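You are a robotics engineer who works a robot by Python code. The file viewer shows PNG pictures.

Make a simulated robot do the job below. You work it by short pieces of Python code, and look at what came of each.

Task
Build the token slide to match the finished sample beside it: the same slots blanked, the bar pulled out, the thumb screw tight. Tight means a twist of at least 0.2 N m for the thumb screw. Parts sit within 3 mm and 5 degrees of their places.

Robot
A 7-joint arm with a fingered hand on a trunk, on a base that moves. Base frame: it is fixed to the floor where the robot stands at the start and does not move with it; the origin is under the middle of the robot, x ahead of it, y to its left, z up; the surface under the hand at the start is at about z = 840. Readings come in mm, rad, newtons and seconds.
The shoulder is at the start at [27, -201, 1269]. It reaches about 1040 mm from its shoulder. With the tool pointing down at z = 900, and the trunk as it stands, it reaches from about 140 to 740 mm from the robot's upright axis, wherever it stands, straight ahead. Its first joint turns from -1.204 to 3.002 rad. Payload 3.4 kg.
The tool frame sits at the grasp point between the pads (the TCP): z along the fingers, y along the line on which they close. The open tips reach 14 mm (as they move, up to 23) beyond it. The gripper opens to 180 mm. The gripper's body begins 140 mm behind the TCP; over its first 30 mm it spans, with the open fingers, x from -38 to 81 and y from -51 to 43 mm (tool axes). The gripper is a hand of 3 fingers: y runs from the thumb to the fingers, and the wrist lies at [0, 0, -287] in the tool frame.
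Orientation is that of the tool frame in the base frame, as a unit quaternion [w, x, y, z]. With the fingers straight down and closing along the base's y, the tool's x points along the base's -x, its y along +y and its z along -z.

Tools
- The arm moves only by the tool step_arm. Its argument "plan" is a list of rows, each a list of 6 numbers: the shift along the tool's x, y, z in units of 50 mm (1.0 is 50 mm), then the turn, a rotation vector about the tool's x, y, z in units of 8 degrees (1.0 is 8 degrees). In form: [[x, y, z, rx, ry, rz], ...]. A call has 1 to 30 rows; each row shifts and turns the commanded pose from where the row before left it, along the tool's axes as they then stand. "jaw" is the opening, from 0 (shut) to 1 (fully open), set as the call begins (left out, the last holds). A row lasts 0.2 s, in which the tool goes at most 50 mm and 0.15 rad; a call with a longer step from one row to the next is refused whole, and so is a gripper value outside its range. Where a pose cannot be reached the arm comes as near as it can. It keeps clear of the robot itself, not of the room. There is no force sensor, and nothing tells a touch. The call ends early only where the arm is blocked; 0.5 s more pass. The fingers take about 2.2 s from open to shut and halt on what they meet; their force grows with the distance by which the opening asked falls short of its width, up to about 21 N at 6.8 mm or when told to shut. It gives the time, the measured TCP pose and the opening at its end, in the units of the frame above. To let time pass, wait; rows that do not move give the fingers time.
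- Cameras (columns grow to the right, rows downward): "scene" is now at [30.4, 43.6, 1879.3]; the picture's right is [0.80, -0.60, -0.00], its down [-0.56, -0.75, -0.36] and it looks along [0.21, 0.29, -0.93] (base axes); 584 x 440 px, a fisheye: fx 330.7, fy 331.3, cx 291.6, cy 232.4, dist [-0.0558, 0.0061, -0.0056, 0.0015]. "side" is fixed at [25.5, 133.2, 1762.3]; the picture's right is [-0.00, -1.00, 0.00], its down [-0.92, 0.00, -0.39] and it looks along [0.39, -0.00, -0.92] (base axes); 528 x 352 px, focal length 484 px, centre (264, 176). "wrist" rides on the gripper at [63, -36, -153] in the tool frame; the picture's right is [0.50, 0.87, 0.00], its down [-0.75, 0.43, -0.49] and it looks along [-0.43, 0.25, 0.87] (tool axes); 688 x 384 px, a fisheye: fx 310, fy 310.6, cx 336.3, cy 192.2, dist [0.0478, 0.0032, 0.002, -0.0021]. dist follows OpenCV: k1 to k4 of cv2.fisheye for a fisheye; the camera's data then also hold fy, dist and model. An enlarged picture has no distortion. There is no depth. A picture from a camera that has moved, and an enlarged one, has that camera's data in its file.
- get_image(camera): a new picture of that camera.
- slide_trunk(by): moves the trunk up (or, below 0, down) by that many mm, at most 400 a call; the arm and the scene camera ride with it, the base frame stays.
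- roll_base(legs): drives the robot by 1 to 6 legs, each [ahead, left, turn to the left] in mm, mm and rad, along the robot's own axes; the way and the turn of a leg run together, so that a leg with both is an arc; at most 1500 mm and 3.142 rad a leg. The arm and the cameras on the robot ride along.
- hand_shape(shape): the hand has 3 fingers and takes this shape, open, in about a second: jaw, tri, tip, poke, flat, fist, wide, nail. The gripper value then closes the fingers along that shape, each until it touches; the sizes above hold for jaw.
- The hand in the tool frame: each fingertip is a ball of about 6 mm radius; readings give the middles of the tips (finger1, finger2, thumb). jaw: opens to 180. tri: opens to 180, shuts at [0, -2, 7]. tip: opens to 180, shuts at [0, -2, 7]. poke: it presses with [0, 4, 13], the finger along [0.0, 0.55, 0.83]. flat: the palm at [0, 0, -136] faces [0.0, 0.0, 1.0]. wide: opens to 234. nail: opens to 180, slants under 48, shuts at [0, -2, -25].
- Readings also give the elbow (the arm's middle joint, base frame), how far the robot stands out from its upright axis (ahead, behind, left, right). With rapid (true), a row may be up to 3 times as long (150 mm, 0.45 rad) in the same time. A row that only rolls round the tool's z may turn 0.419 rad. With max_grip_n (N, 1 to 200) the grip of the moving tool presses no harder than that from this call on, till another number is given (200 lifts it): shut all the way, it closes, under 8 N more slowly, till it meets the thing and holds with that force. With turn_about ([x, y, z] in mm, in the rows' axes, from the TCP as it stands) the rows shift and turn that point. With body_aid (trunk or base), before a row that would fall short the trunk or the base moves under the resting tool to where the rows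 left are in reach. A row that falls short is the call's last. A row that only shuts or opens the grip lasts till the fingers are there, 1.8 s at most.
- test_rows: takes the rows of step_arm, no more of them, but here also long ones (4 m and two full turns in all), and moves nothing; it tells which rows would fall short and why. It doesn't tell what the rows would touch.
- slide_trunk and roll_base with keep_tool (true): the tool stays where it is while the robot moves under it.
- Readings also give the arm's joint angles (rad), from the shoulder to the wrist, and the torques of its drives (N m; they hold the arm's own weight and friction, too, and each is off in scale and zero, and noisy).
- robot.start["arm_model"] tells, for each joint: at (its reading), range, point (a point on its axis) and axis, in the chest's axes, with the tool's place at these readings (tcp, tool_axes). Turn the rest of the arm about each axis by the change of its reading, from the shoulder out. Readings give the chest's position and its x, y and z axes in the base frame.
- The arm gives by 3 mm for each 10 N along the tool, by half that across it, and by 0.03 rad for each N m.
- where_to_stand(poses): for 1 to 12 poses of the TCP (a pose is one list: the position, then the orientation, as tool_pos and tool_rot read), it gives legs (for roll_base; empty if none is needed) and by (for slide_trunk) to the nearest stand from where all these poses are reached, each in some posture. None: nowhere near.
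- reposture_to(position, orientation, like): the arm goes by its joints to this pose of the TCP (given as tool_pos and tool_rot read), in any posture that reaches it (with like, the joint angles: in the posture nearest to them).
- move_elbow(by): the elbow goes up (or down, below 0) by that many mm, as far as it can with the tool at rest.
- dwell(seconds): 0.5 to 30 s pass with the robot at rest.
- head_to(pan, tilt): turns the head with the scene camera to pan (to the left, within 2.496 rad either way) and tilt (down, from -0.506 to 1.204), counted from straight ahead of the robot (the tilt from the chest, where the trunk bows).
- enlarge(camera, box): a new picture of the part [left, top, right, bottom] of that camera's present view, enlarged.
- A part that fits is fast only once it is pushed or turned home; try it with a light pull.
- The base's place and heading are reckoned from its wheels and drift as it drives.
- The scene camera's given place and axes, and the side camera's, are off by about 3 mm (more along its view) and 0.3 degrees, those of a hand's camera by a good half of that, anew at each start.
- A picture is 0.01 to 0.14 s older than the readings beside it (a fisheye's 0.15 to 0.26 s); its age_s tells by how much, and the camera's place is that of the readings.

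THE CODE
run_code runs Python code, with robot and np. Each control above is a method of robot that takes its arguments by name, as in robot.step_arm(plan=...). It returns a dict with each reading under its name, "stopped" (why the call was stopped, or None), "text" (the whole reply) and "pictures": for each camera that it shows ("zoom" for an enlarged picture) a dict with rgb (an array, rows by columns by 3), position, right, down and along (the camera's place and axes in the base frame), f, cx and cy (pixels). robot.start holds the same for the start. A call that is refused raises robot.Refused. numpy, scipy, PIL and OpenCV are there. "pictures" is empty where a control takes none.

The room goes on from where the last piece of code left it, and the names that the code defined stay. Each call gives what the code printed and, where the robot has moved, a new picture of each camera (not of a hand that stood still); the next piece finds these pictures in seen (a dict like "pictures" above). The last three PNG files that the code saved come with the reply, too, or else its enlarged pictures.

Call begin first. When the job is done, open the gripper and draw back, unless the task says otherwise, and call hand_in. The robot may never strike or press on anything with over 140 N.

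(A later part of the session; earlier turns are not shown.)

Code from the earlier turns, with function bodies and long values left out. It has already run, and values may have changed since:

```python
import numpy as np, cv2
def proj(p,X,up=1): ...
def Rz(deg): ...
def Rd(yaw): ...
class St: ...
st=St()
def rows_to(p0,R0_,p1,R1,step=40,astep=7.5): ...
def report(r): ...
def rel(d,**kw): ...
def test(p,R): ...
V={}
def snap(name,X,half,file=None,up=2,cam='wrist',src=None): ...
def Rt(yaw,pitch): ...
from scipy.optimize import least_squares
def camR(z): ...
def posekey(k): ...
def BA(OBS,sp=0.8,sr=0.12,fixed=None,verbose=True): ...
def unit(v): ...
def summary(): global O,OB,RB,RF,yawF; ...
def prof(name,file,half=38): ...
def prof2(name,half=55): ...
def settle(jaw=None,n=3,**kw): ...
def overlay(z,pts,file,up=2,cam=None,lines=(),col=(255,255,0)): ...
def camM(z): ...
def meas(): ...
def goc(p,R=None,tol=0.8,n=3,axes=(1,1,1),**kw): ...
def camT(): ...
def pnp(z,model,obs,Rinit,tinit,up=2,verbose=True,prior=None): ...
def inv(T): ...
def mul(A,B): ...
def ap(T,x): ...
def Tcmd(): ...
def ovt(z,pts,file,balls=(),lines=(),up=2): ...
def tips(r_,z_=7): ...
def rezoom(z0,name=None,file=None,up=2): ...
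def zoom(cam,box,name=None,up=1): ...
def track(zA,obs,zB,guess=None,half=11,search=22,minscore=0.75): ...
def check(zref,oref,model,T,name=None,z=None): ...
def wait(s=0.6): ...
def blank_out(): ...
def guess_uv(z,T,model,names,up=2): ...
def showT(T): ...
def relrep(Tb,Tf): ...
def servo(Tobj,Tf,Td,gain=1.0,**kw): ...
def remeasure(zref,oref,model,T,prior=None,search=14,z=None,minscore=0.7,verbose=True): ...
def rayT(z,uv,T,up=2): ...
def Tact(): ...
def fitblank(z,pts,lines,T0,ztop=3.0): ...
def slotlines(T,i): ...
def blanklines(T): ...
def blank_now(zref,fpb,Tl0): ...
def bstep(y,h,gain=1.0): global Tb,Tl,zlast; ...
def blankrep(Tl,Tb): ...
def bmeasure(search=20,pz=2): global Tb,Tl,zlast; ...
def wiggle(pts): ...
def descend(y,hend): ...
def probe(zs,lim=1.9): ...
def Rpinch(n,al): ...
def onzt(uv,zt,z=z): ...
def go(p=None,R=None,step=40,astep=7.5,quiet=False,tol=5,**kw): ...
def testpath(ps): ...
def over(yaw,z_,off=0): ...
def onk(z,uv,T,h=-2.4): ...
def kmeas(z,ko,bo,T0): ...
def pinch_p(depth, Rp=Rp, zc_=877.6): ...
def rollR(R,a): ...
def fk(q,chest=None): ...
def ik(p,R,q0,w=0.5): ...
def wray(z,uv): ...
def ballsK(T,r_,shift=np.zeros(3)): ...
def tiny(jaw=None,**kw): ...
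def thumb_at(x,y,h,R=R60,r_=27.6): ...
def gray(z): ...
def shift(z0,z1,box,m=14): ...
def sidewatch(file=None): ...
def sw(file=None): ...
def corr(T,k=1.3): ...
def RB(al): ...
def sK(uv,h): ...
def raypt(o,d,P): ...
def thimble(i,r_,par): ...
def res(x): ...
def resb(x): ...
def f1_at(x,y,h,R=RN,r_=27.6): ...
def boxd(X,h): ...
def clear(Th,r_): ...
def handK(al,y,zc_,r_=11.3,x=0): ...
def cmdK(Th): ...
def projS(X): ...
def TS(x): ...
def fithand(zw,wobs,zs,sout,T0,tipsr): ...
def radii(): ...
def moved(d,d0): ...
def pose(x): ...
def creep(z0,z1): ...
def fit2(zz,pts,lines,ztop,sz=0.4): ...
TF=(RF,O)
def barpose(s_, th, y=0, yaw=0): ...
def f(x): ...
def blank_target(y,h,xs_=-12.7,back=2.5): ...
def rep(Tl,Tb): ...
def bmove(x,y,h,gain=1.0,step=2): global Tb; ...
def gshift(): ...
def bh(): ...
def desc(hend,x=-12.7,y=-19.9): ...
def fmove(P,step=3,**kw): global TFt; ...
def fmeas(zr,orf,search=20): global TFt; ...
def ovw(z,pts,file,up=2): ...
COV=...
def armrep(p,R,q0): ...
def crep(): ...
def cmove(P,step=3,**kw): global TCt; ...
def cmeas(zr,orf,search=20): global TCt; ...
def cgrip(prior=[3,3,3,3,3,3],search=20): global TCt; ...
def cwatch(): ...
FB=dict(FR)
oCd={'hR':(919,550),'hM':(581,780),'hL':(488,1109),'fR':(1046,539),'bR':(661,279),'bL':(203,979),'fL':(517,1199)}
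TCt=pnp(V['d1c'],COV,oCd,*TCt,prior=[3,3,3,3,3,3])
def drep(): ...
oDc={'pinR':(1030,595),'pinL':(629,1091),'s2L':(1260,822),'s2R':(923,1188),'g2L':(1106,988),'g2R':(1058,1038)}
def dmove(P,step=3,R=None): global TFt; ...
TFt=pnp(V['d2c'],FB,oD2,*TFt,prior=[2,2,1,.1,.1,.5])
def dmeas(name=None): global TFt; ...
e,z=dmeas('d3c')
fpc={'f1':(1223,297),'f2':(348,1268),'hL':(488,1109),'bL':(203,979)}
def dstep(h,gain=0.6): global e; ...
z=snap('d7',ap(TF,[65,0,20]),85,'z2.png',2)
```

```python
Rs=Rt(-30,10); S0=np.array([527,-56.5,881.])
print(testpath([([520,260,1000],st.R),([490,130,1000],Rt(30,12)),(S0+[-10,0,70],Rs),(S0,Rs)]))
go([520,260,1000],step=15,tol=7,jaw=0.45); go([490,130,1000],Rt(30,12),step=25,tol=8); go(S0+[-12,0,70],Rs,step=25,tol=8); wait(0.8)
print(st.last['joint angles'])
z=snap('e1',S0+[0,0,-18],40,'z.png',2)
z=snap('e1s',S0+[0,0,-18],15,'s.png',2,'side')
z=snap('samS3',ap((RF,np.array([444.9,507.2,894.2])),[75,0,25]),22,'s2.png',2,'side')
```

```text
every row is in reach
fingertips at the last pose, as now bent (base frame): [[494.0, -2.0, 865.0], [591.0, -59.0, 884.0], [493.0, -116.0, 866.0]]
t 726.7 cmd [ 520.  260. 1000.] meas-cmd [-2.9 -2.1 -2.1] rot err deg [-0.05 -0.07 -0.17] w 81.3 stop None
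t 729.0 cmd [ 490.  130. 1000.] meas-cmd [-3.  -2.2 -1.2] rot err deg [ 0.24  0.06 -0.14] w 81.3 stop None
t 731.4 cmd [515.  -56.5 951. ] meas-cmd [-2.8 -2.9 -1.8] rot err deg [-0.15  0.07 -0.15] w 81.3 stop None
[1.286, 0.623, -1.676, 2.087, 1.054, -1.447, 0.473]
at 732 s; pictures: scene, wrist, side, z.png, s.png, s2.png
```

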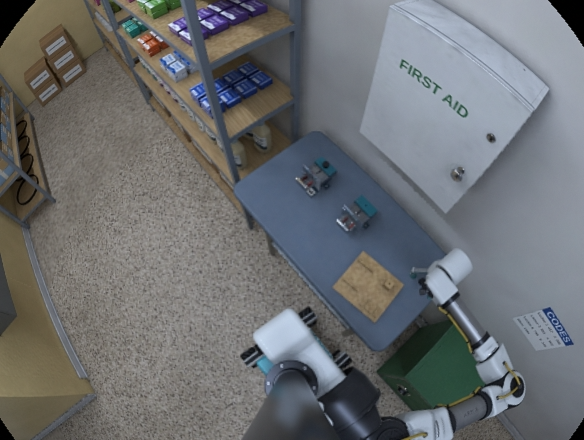

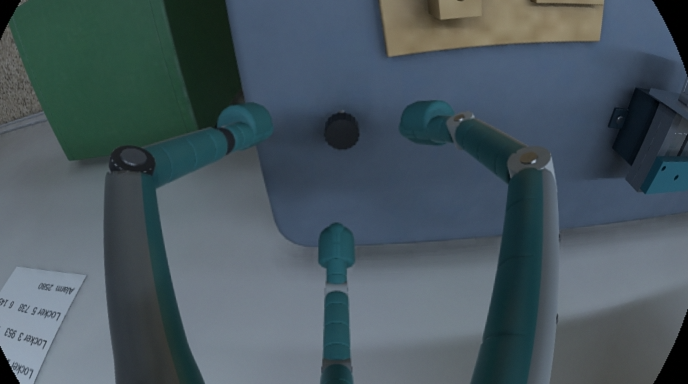

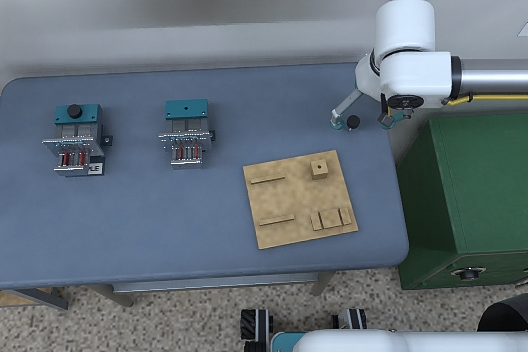

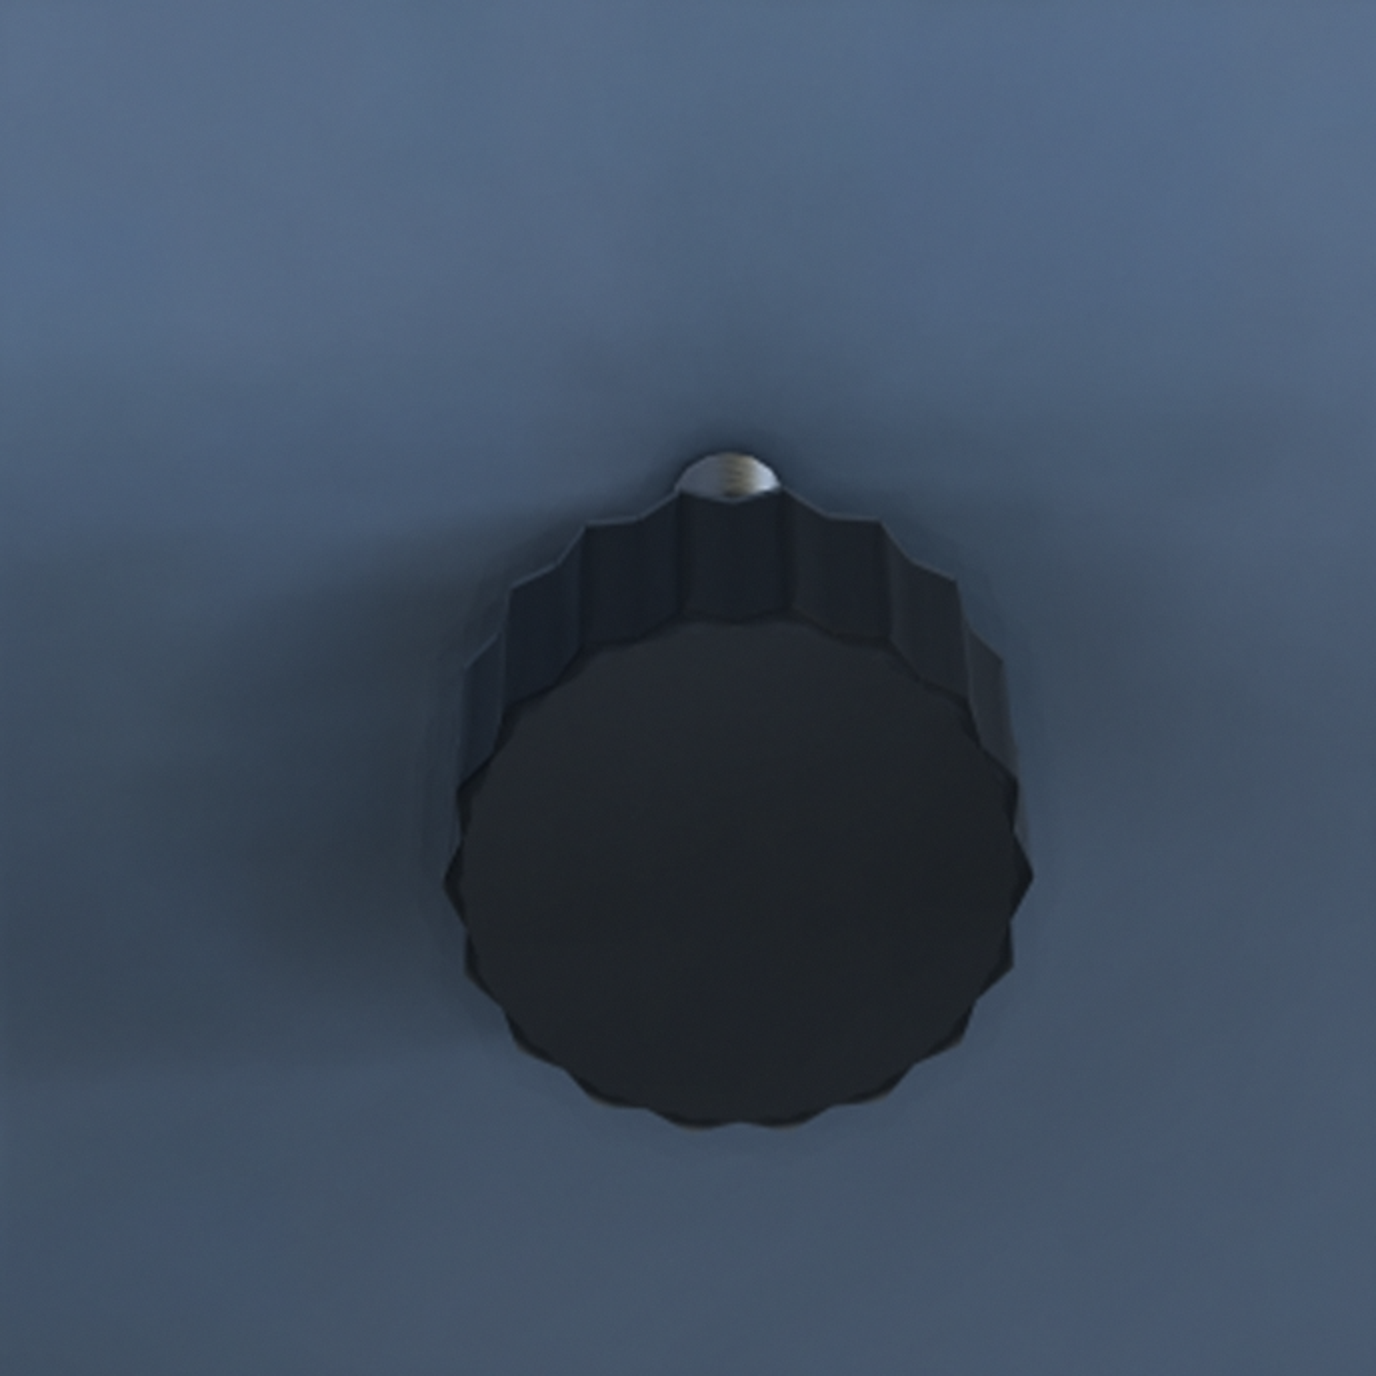

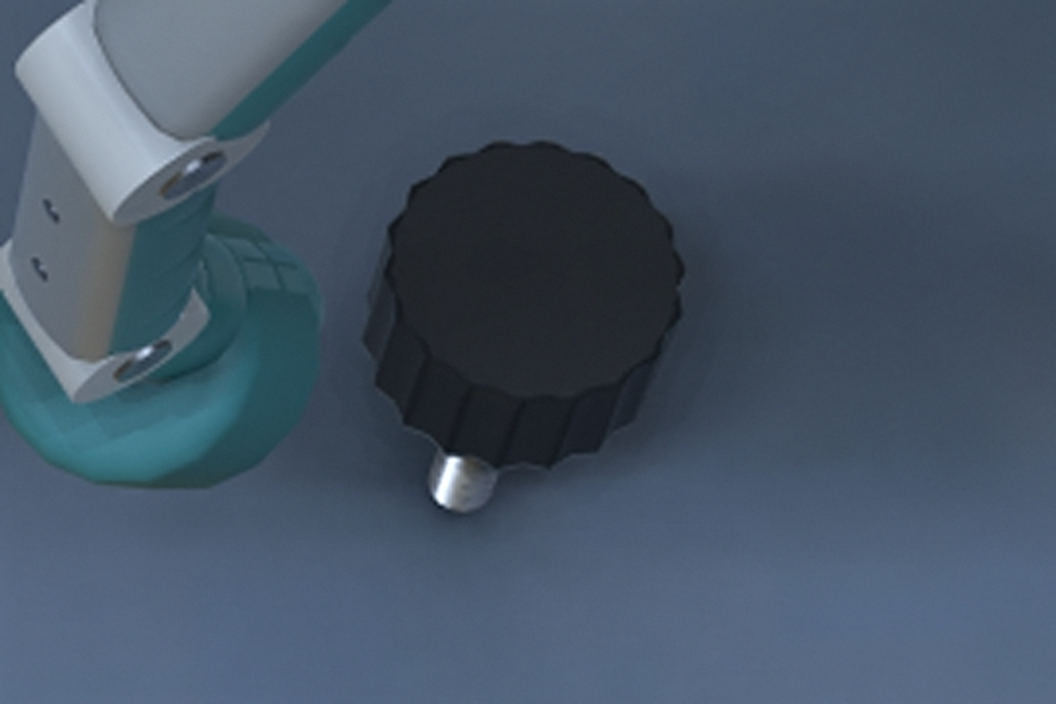

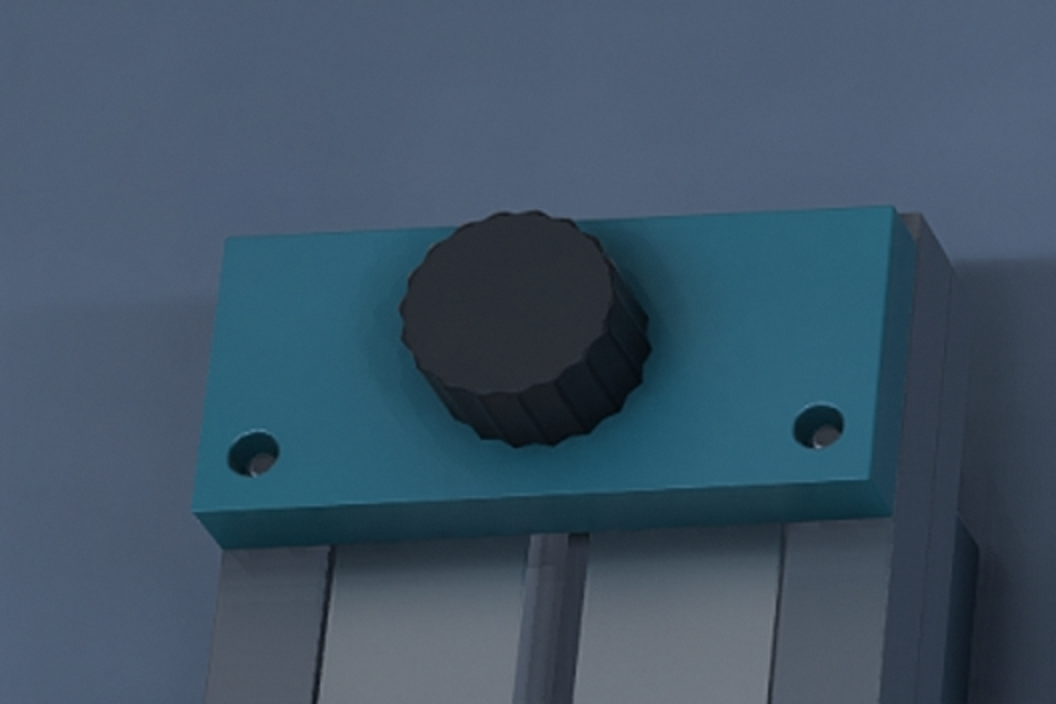

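```python
tp=[(1032,877),(1013,966),(963,1042),(886,1098),(790,1128),(692,1129),(594,1101),(518,1046),(466,972),(444,884),(457,793),(503,712),(578,650),(682,614),(790,612),(891,642),(968,700),(1018,782)]
bt={10:(463,668),11:(511,588),12:(587,525),13:(679,489),14:(784,486),15:(881,521),16:(956,581),17:(1003,661)}
z=V['e1']; bias=np.array([-2.8,-2.9,-1.8]); Ta=Tact(); Ti=inv(Ta)
def puv(z,Xt):
    Rc,tc=camT(); c=(np.atleast_2d(Xt)-tc)@Rc; return (np.c_[z['cx']+z['f']*c[:,0]/c[:,2],z['cy']+z['f']*c[:,1]/c[:,2]]+0.5)*2-0.5
def scr(R_,H,a0):
    M={}
    for k in range(18):
        a=np.radians(a0-20*k); M['t%d'%k]=np.array([R_*np.cos(a),R_*np.sin(a),-0.6]); M['b%d'%k]=np.array([R_*np.cos(a),R_*np.sin(a),-H])
    return M
oS={**{'t%d'%k:tp[k] for k in range(18)},**{'b%d'%k:bt[k] for k in bt}}
def res(x):
    M=scr(x[3],x[4],x[5]); C=x[:3]
    e=(puv(z,np.array([ap(Ti,C+M[k]) for k in oS]))-np.array(list(oS.values()))).ravel()
    es=np.array(proj(V['e1s'],C,2))-(535,268)
    return np.r_[e,es*0.15,(x[2]-881)*0.5]
s_=least_squares(res,[527,-56.5,881,13.5,14,90]); print(s_.x,np.abs(res(s_.x)[:-3]).max(),res(s_.x)[-3:])
C=s_.x[:3]
for L in [40,42,44]: print(L,puv(z,ap(Ti,C+[-3,0,-L])),puv(z,ap(Ti,C+[0,3,-L])),puv(z,ap(Ti,C+[0,-3,-L])),proj(V['e1s'],C+[-2.8,1,-L],2))
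# sample: cover pose from the side picture, then head height
zs=V['samS3']; oc={'bL':(227,238),'bR':(893,206),'fR':(868,478),'fL':(192,512),'hL':(253,453),'hR':(818,426),'fL0':(223,548),'fR0':(890,516)}
def rs(x): return np.r_[np.concatenate([np.array(proj(zs,x[:3]+Rz(x[3])@COV[k],2))-oc[k] for k in oc]),np.array(proj(zs,x[:3]+[0,0,x[4]],2))-(506,302)]
s2=least_squares(rs,[520,512,916,3.6,14]); print('sample',s2.x,np.abs(rs(s2.x)).max())
```

```text
[527.5  -54.79 879.94  13.66  13.05  91.02] 5.852518832572969 [ 0.46 -3.43 -0.53]
40 [[726.56 454.41]] [[783.41 508.49]] [[668.58 508.65]] [455.05 488.25]
42 [[726.01 438.02]] [[782.53 491.91]] [[668.37 492.07]] [451.49 498.63]
44 [[725.47 421.83]] [[781.67 475.53]] [[668.16 475.68]] [447.93 508.97]
sample [523.57 512.25 912.78   3.15  13.47] 1.6435518863140715
at 732 s; pictures: none, as the robot has not moved
```

```python
SM=scr(13.6,13.05,91.0); TS=(np.eye(3),C.copy())
TSt=pnp(V['e1'],SM,oS,*mul(inv(Tact()),TS),prior=[3,3,1,.3,.3,2])
def srep():
    T=inv(TSt); print('grip centre in screw',ap(T,[0,0,7]).round(2),'screw axis world',((st.R@TSt[0])[:,2]).round(3))
srep()
def smove(P,step=3,**kw):
    global TSt
    dt=ap(TSt,np.array(P,float))-np.array([0,0,7.]); go(st.p+st.R@dt,step=step,quiet=True,tol=7,**kw); TSt=(TSt[0],TSt[1]-dt)
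smove([0,0,35],8,jaw=0.27); smove([0,0,12],5); wait(0.8)
z=snap('e2',ap(Tact(),[0,0,14]),60,None,2)
ovt(z,{k:ap(TSt,SM[k]) for k in oS},'z.png',balls=tips(6+90*.27))
```

```text
pnp rms 1.74 worst t12 5.7 delta [ 0.21 -0.14 -0.75 -0.14  0.19 -0.03]
grip centre in screw [-13.82  -4.34  61.67] screw axis world [ 0. -0.  1.]
at 736 s; pictures: scene, wrist, side, z.png
```

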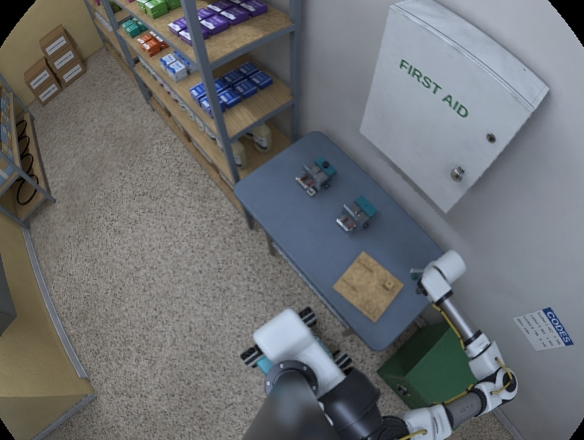

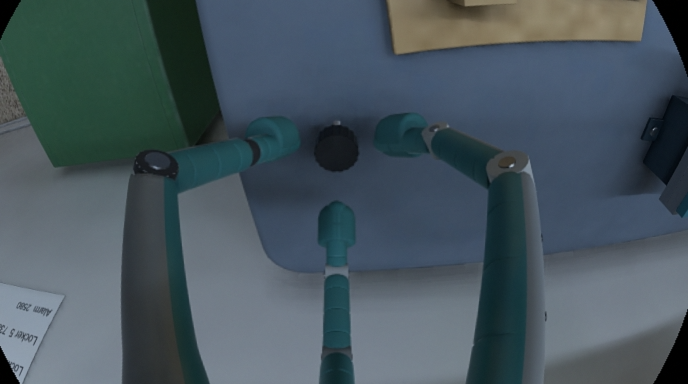

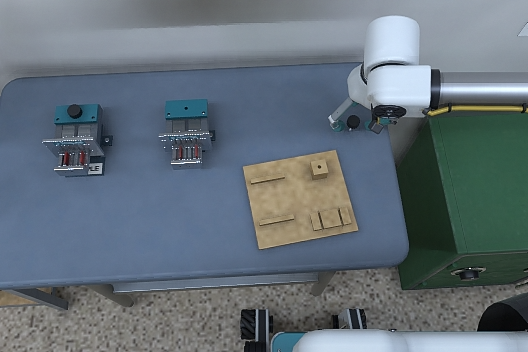

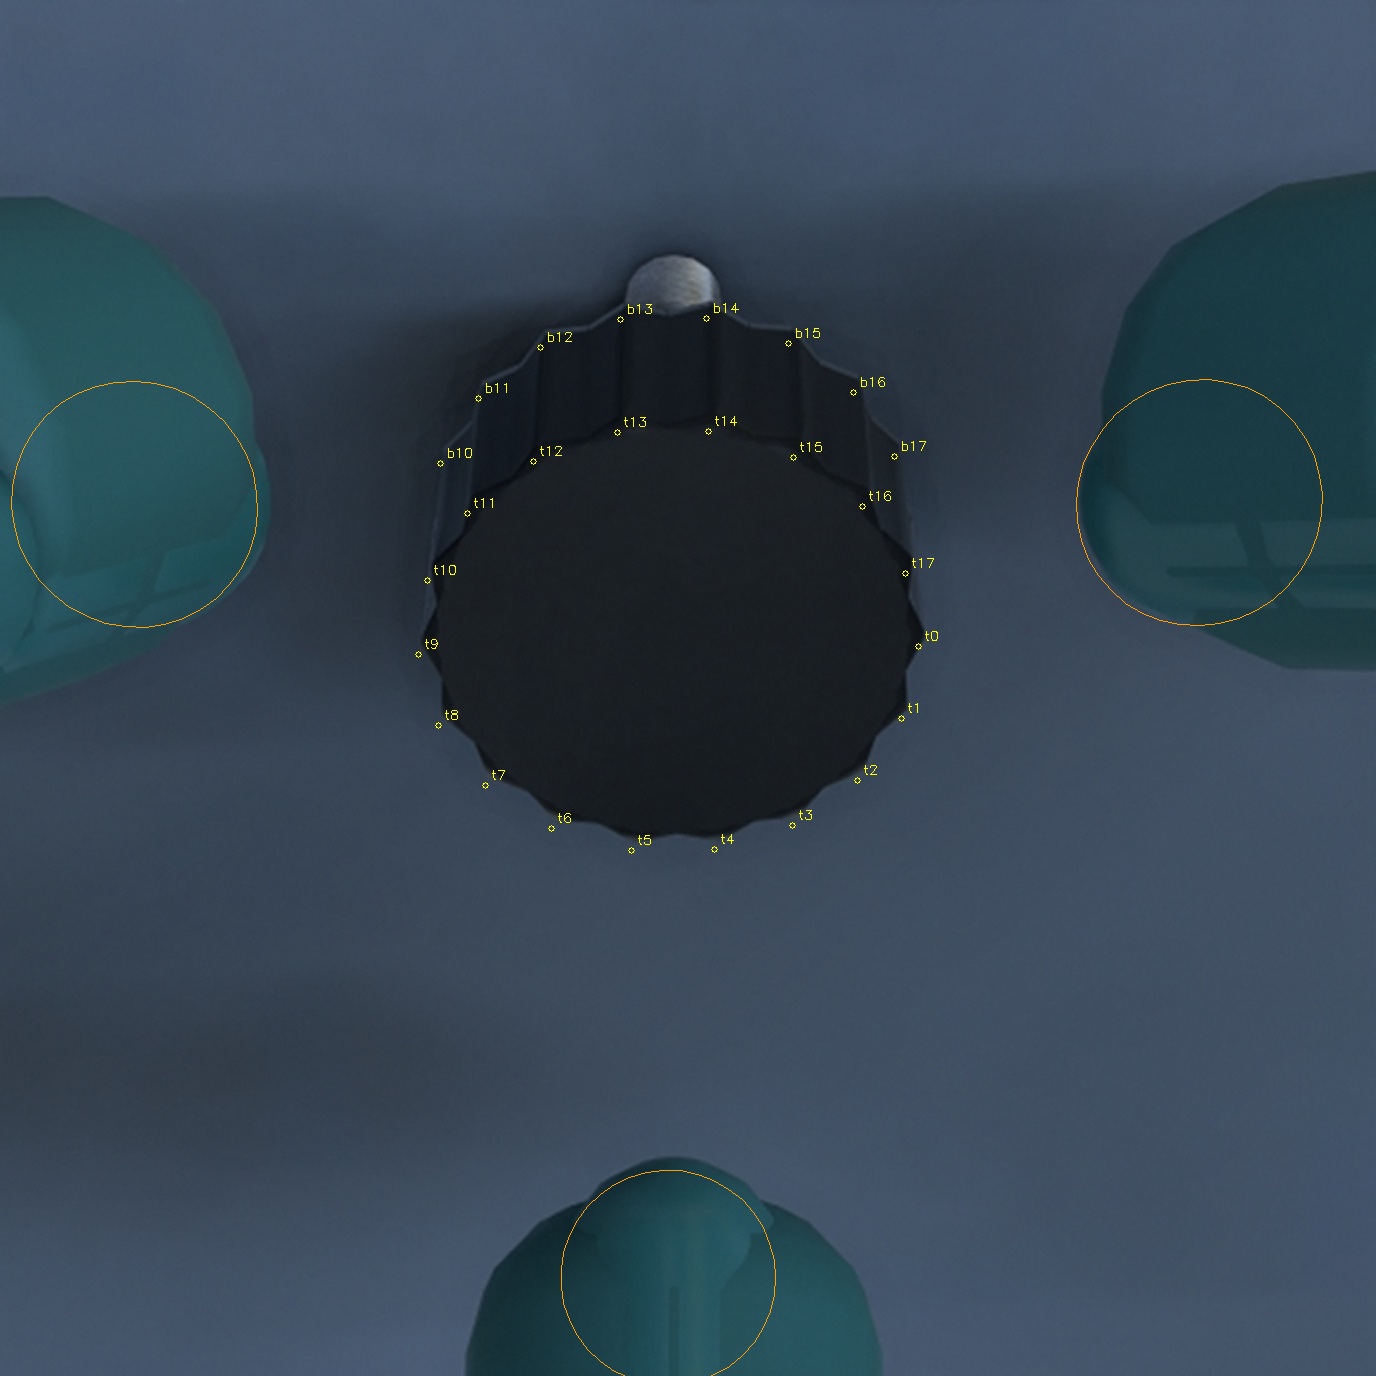

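```python
oS2={'t0':(925,634),'t1':(907,707),'t2':(862,768),'t3':(797,812),'t4':(719,835),'t5':(637,836),'t6':(557,815),'t7':(491,772),'t8':(443,711),'t9':(424,640),'t10':(433,565),'b10':(446,449),'b11':(483,382),'b12':(546,331),'b13':(626,303),'b14':(712,302),'b15':(795,328),'b16':(860,378),'b17':(901,442),'t17':(912,560)}
TSt=pnp(V['e2'],SM,oS2,*TSt,prior=[3,3,1,.3,.3,2]); srep()
for L in [40,41,42]: print(L,puv(V['e2'],ap(TSt,[-3,0,-L])))
oS3={k:oS2[k] for k in ['t0','t2','t4','t5','t7','t9','b11','b12','b15','b16']}
def smeas(name=None,zr=None,orf=None):
    global TSt
    wait(0.7); TSt,z_,o_=remeasure(zr or V['e2'],orf or oS3,SM,TSt,prior=[2,2,0.7,.1,.1,.5],search=24); srep()
    if name: V[name]=z_
    return z_
smove([0,0,2],3); z=smeas('e3')
smove([0,0,-4.5],2); z=smeas('e4')
ovt(z,{k:ap(TSt,SM[k]) for k in oS},'z.png',balls=tips(6+90*.27))
```

```text
pnp rms 0.78 worst t1 1.9 delta [ 0.94 -0.15 -0.17  0.07  0.24  0.13]
grip centre in screw [ 0.83 -0.31 12.  ] screw axis world [ 0.01 -0.01  1.  ]
40 [[675.2  251.95]]
41 [[675.23 244.63]]
42 [[675.26 237.37]]
  tracked 10 kept 10 of 10 pnp rms 0.91 worst t2 1.7 delta [ 0.54 -0.75  0.    0.01  0.01  0.02]
grip centre in screw [0.82 0.39 2.15] screw axis world [ 0.01 -0.01  1.  ]
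  tracked 10 kept 10 of 10 pnp rms 0.77 worst t5 1.7 delta [-0.36  0.8   0.08 -0.    0.01 -0.08]
grip centre in screw [-0.72 -0.52 -4.55] screw axis world [ 0.01 -0.01  1.  ]
at 739 s; pictures: scene, wrist, side, z.png
```

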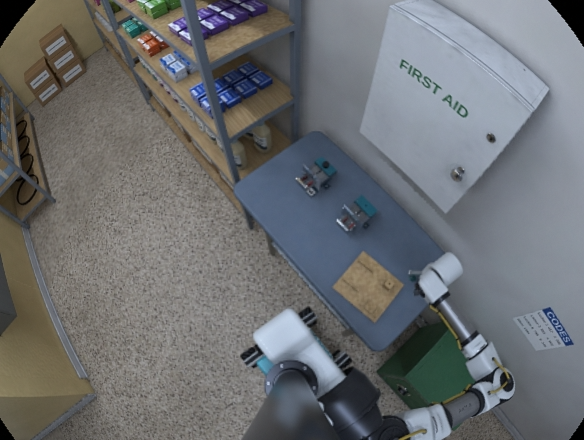

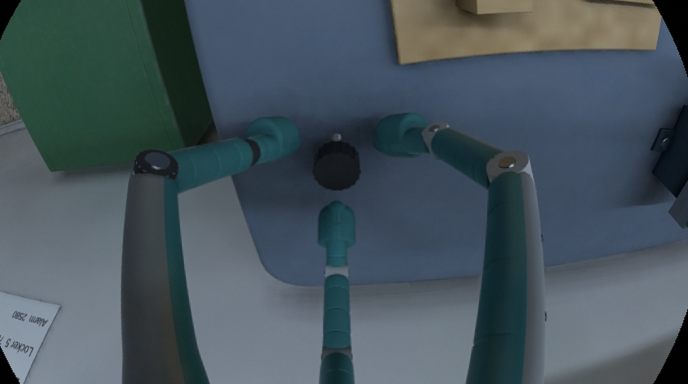

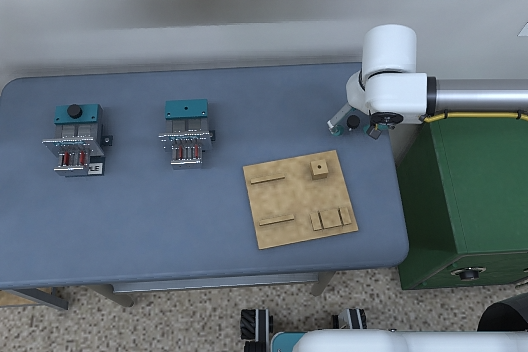

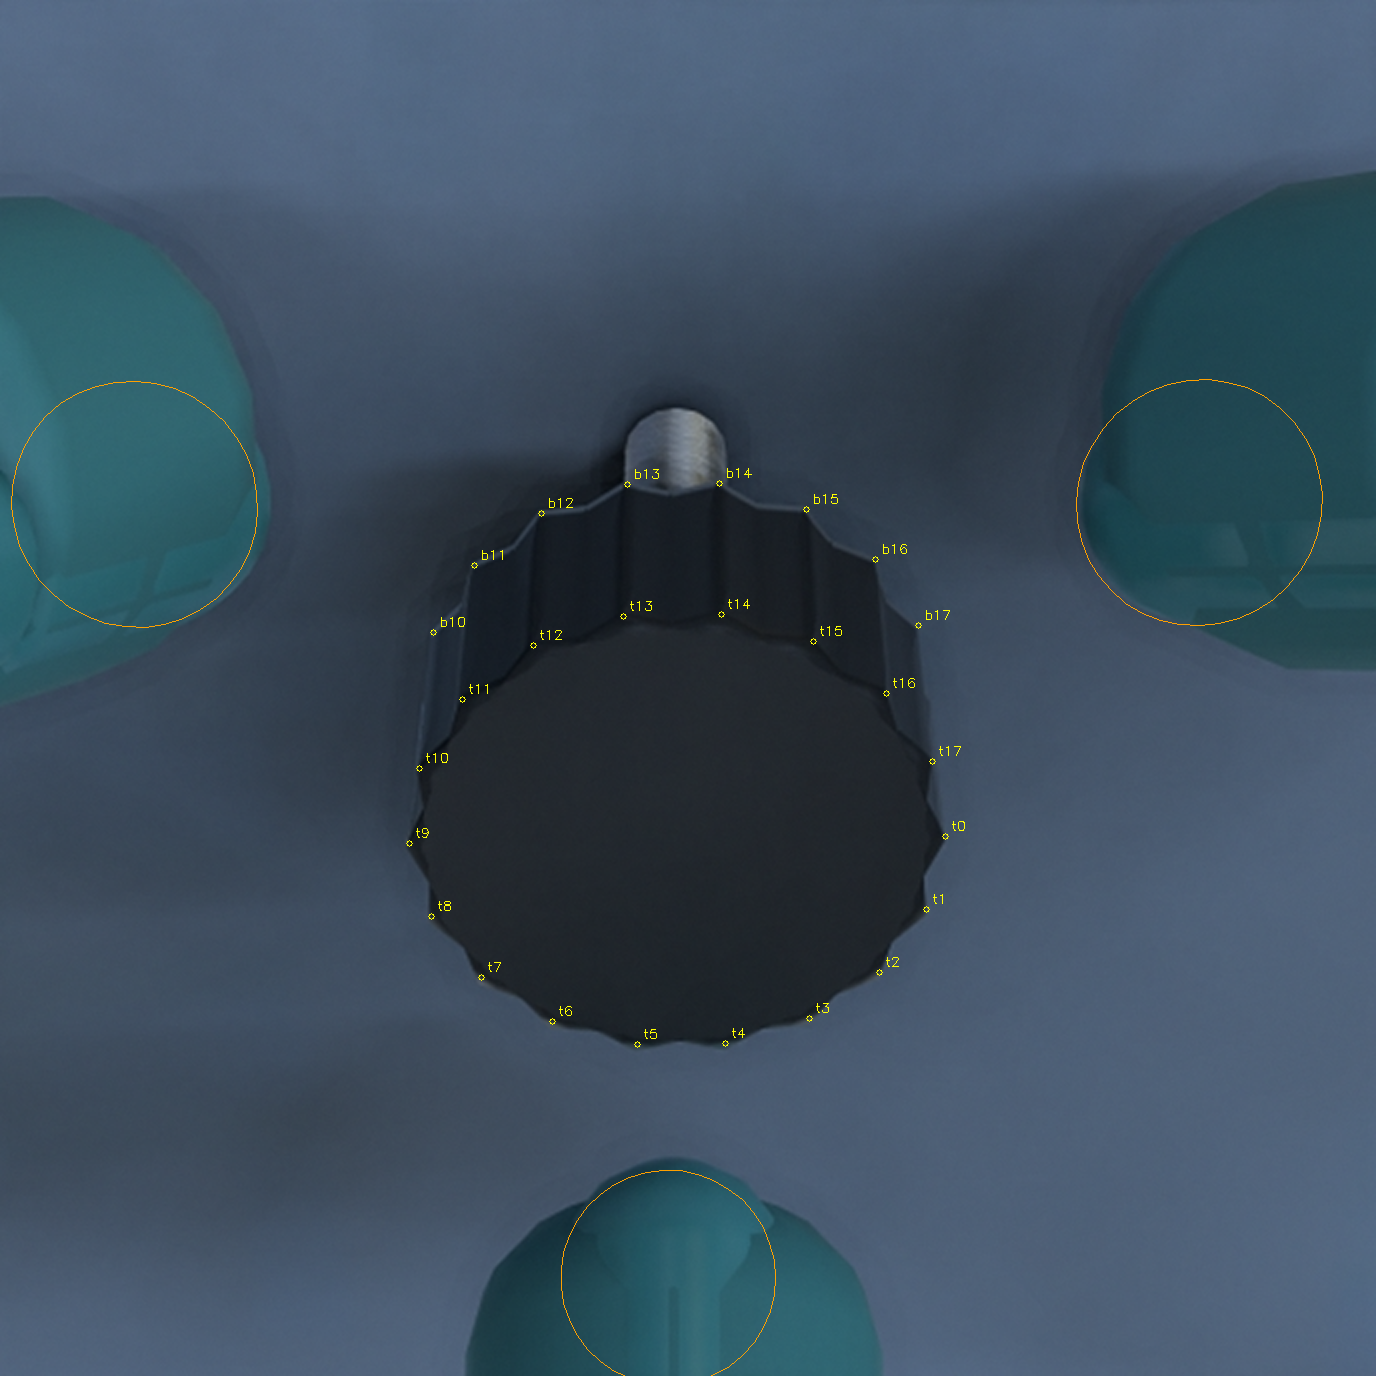

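```python
smove([0.0,-0.4,-4.7],1); z=smeas('e5')
settle(jaw=0.18,max_grip_n=6); z=smeas('e6'); print(st.last['fingertips'])
ovt(z,{k:ap(TSt,SM[k]) for k in oS},'z.png',balls=tips(6+90*.18))
```

```text
tracked 10 kept 10 of 10 pnp rms 0.84 worst t5 2.1 delta [-0.13 -0.36  0.11  0.01  0.01  0.14]
grip centre in screw [ 0.05 -0.02 -4.58] screw axis world [ 0.01 -0.01  1.  ]
  tracked 9 kept 8 of 10 pnp rms 0.7 worst b16 1.2 delta [-0.01  0.08  0.01  0.01  0.   -0.07]
grip centre in screw [ 0.   -0.08 -4.58] screw axis world [ 0.01 -0.01  1.  ]
[[19.6, 10.8, 6.8], [-19.1, 11.3, 7.1], [-0.7, -21.9, 7.7]]
at 742 s; pictures: scene, wrist, side, z.png
```

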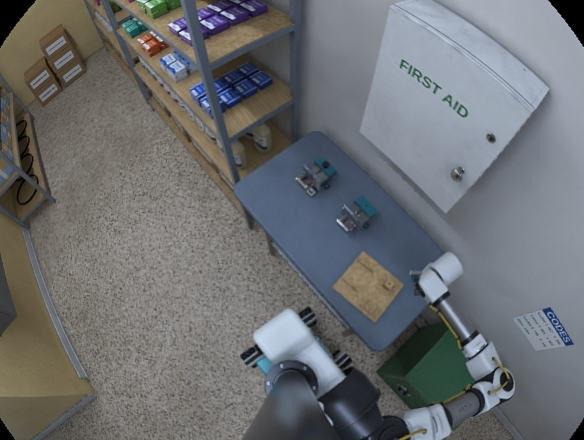

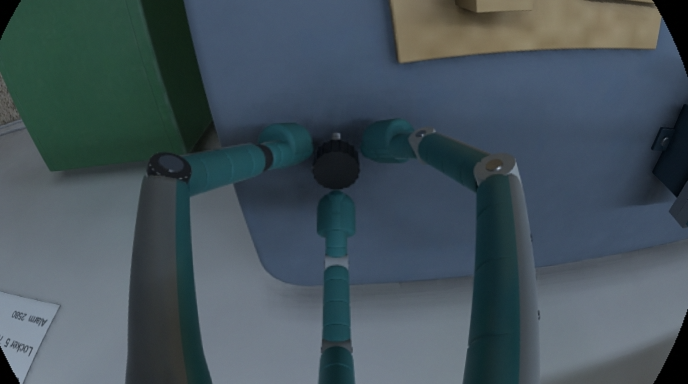

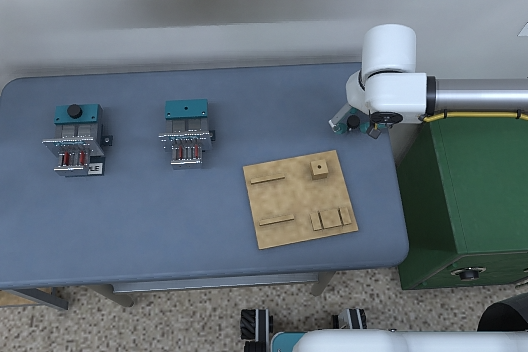

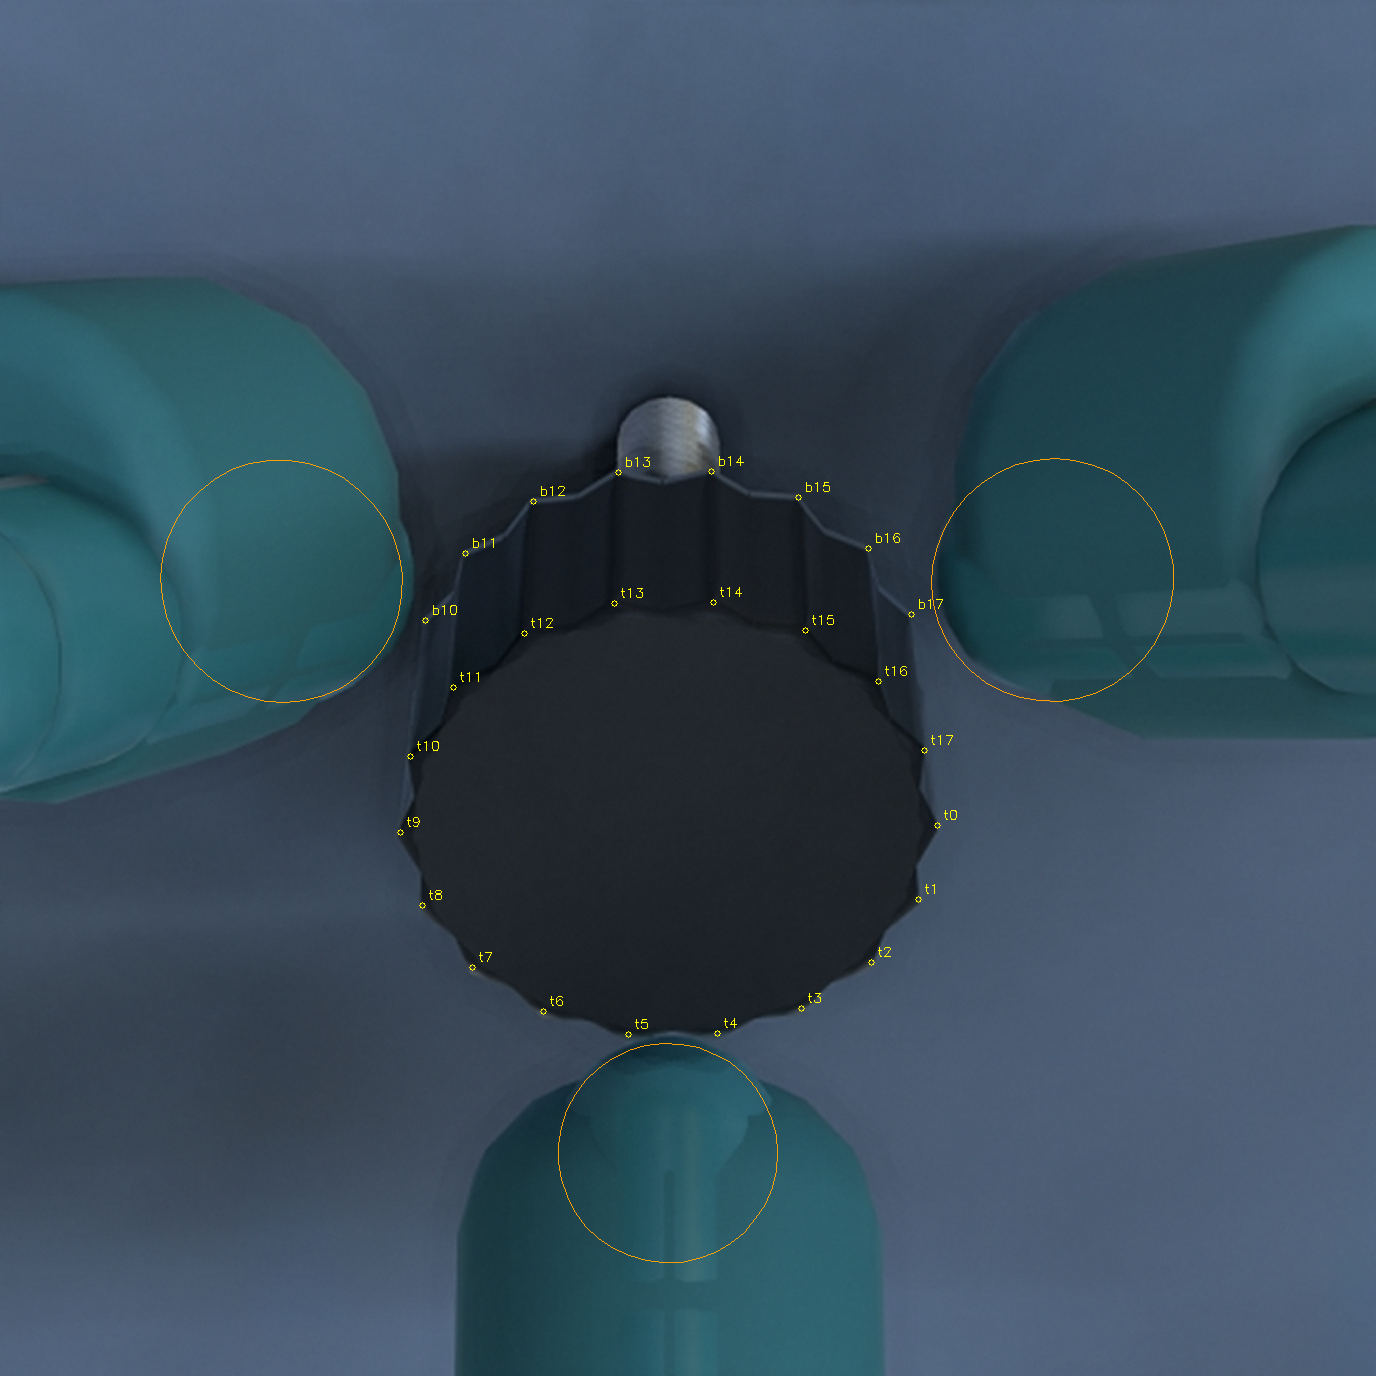

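```python
oS6=guess_uv(V['e6'],TSt,SM,oS)
settle(jaw=0.0,max_grip_n=6); wait(1.0); print(st.last['gripper_width'],st.last['fingertips'])
z=rezoom(V['e6'],'e7'); ovt(z,{k:ap(TSt,SM[k]) for k in oS},'z.png')
```

```text
24.2 [[15.7, 8.7, 6.7], [-14.8, 9.9, 6.7], [0.3, -16.6, 7.4]]
at 745 s; pictures: scene, wrist, side, z.png
```

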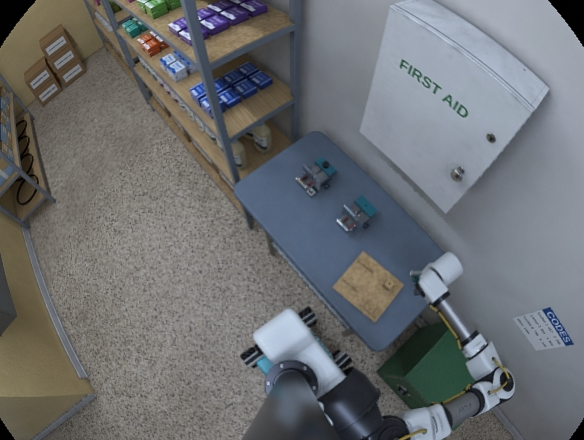

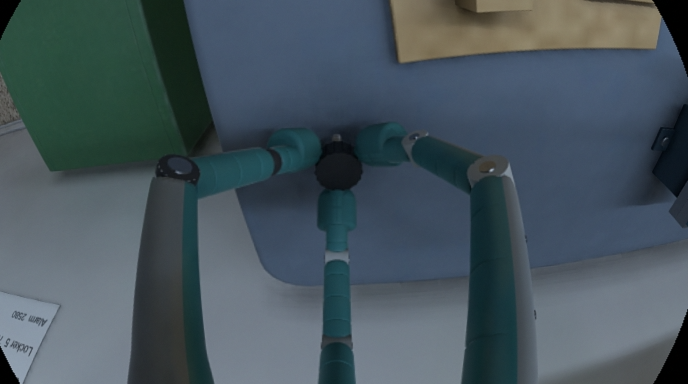

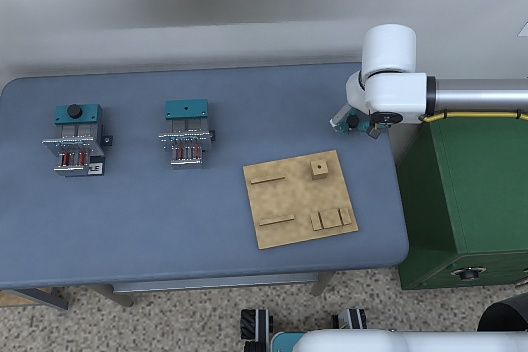

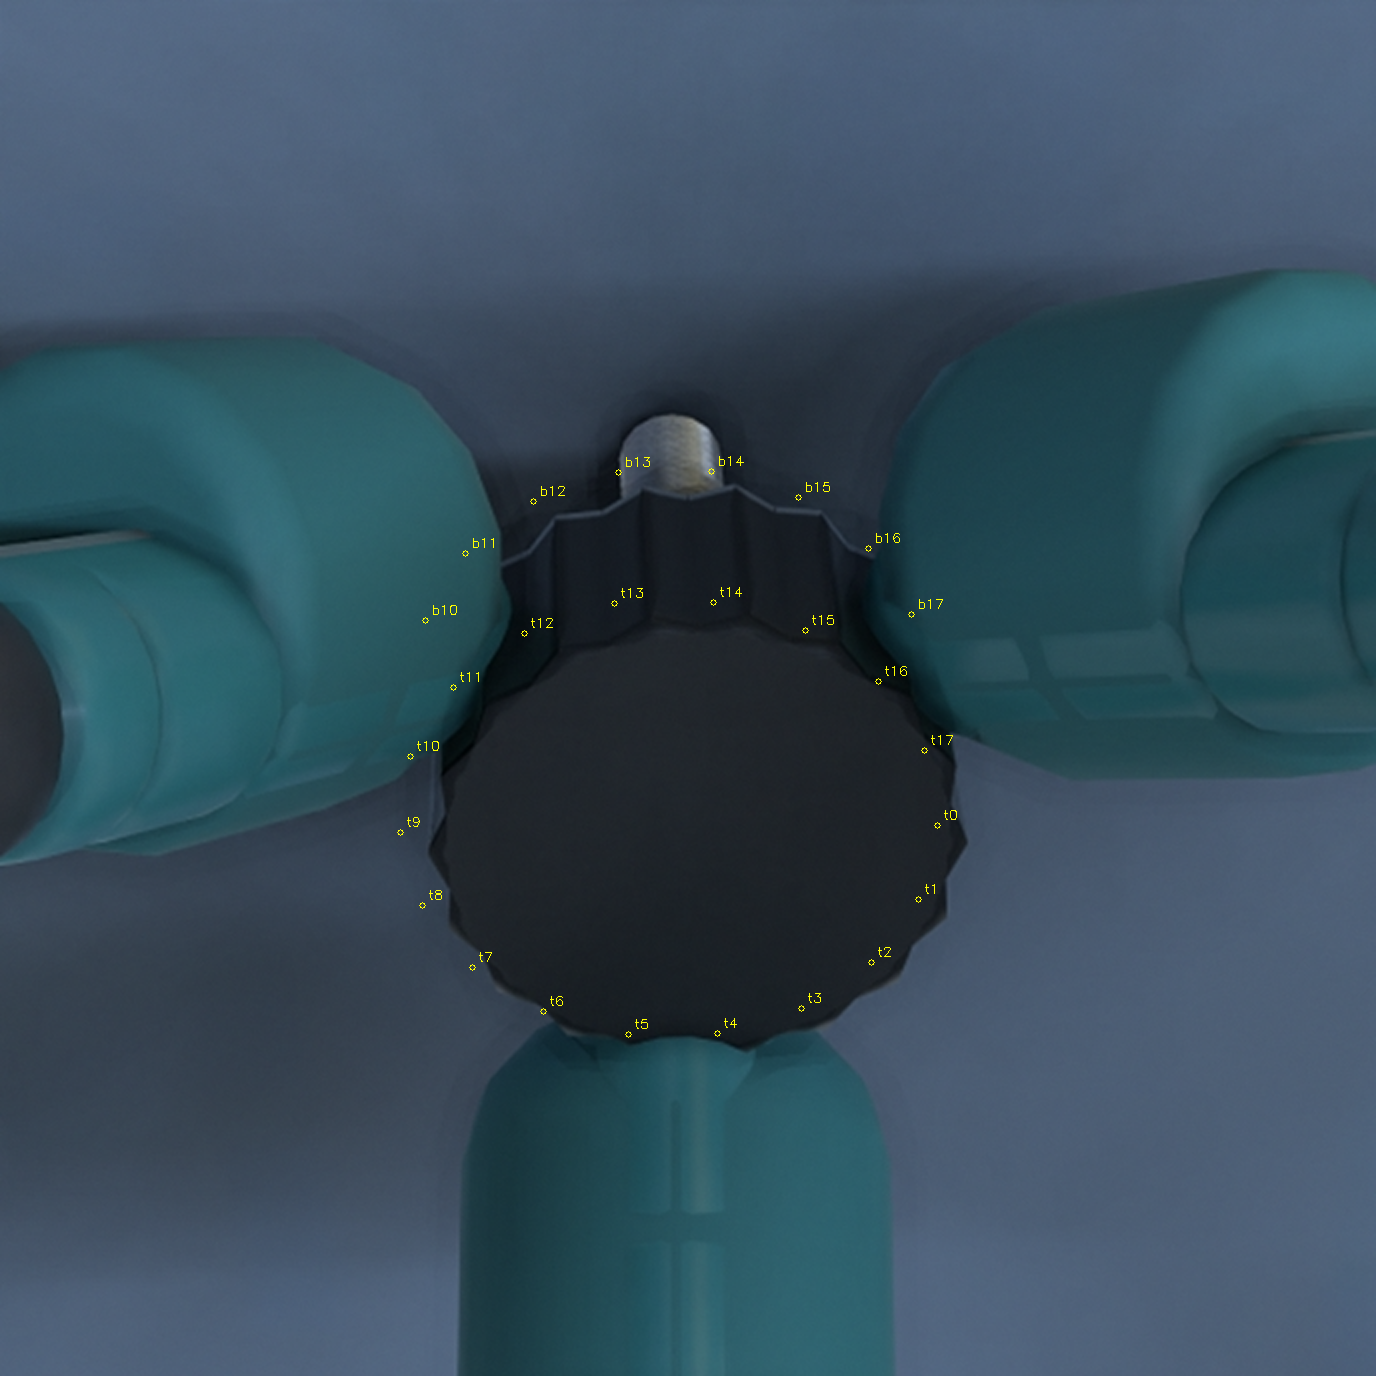

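```python
SM['tip']=np.array([-3,0,-39.75])
oS7={'t0':(967,843),'t1':(946,916),'t2':(899,978),'t7':(497,988),'t8':(451,924),'t9':(429,851),'t10':(442,776),'t17':(955,768),'b12':(556,519),'b13':(643,490),'b14':(738,487),'b15':(823,513),'tip':(670,414)}
TSt=pnp(V['e7'],SM,oS7,*TSt,prior=[3,3,1,5,5,5]); srep()
go(st.p+[0,0,8],step=2,tol=7)
def sgrip(name=None):
    global TSt
    TSt,z_,o_=remeasure(V['e7'],oS7,SM,TSt,prior=[2,2,1,4,4,4],search=20); srep()
    if name: V[name]=z_
    return z_
for i in range(3): wait(2); z=sgrip('e8')
ovt(z,{k:ap(TSt,SM[k]) for k in oS7},'z.png'); print(st.last['gripper_width'])
```

```text
pnp rms 1.08 worst t8 2.3 delta [ 0.1   1.46 -0.83  2.04 -1.53  0.74]
grip centre in screw [-0.45 -1.44 -5.58] screw axis world [0.   0.04 1.  ]
t 746.0 cmd [527.7  -51.83 892.53] meas-cmd [-1.5  -2.37 -1.83] rot err deg [ 0.06  0.01 -0.02] w 24.1 stop None
  tracked 13 kept 13 of 13 pnp rms 1.29 worst t8 2.6 delta [-0.06  0.09 -0.09 -0.06 -0.08  0.42]
grip centre in screw [-0.51 -1.47 -5.69] screw axis world [-0.    0.04  1.  ]
  tracked 13 kept 13 of 13 pnp rms 1.53 worst b14 3.4 delta [ 0.11 -0.1  -0.27 -0.39 -1.08 -0.13]
grip centre in screw [-0.3  -1.43 -5.98] screw axis world [-0.02  0.04  1.  ]
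  tracked 13 kept 13 of 13 pnp rms 1.61 worst b14 3.6 delta [-0.14 -0.33  0.02 -0.25 -0.35  0.12]
grip centre in screw [-0.25 -1.07 -5.95] screw axis world [-0.03  0.04  1.  ]
25.1
at 752 s; pictures: scene, wrist, side, z.png
```

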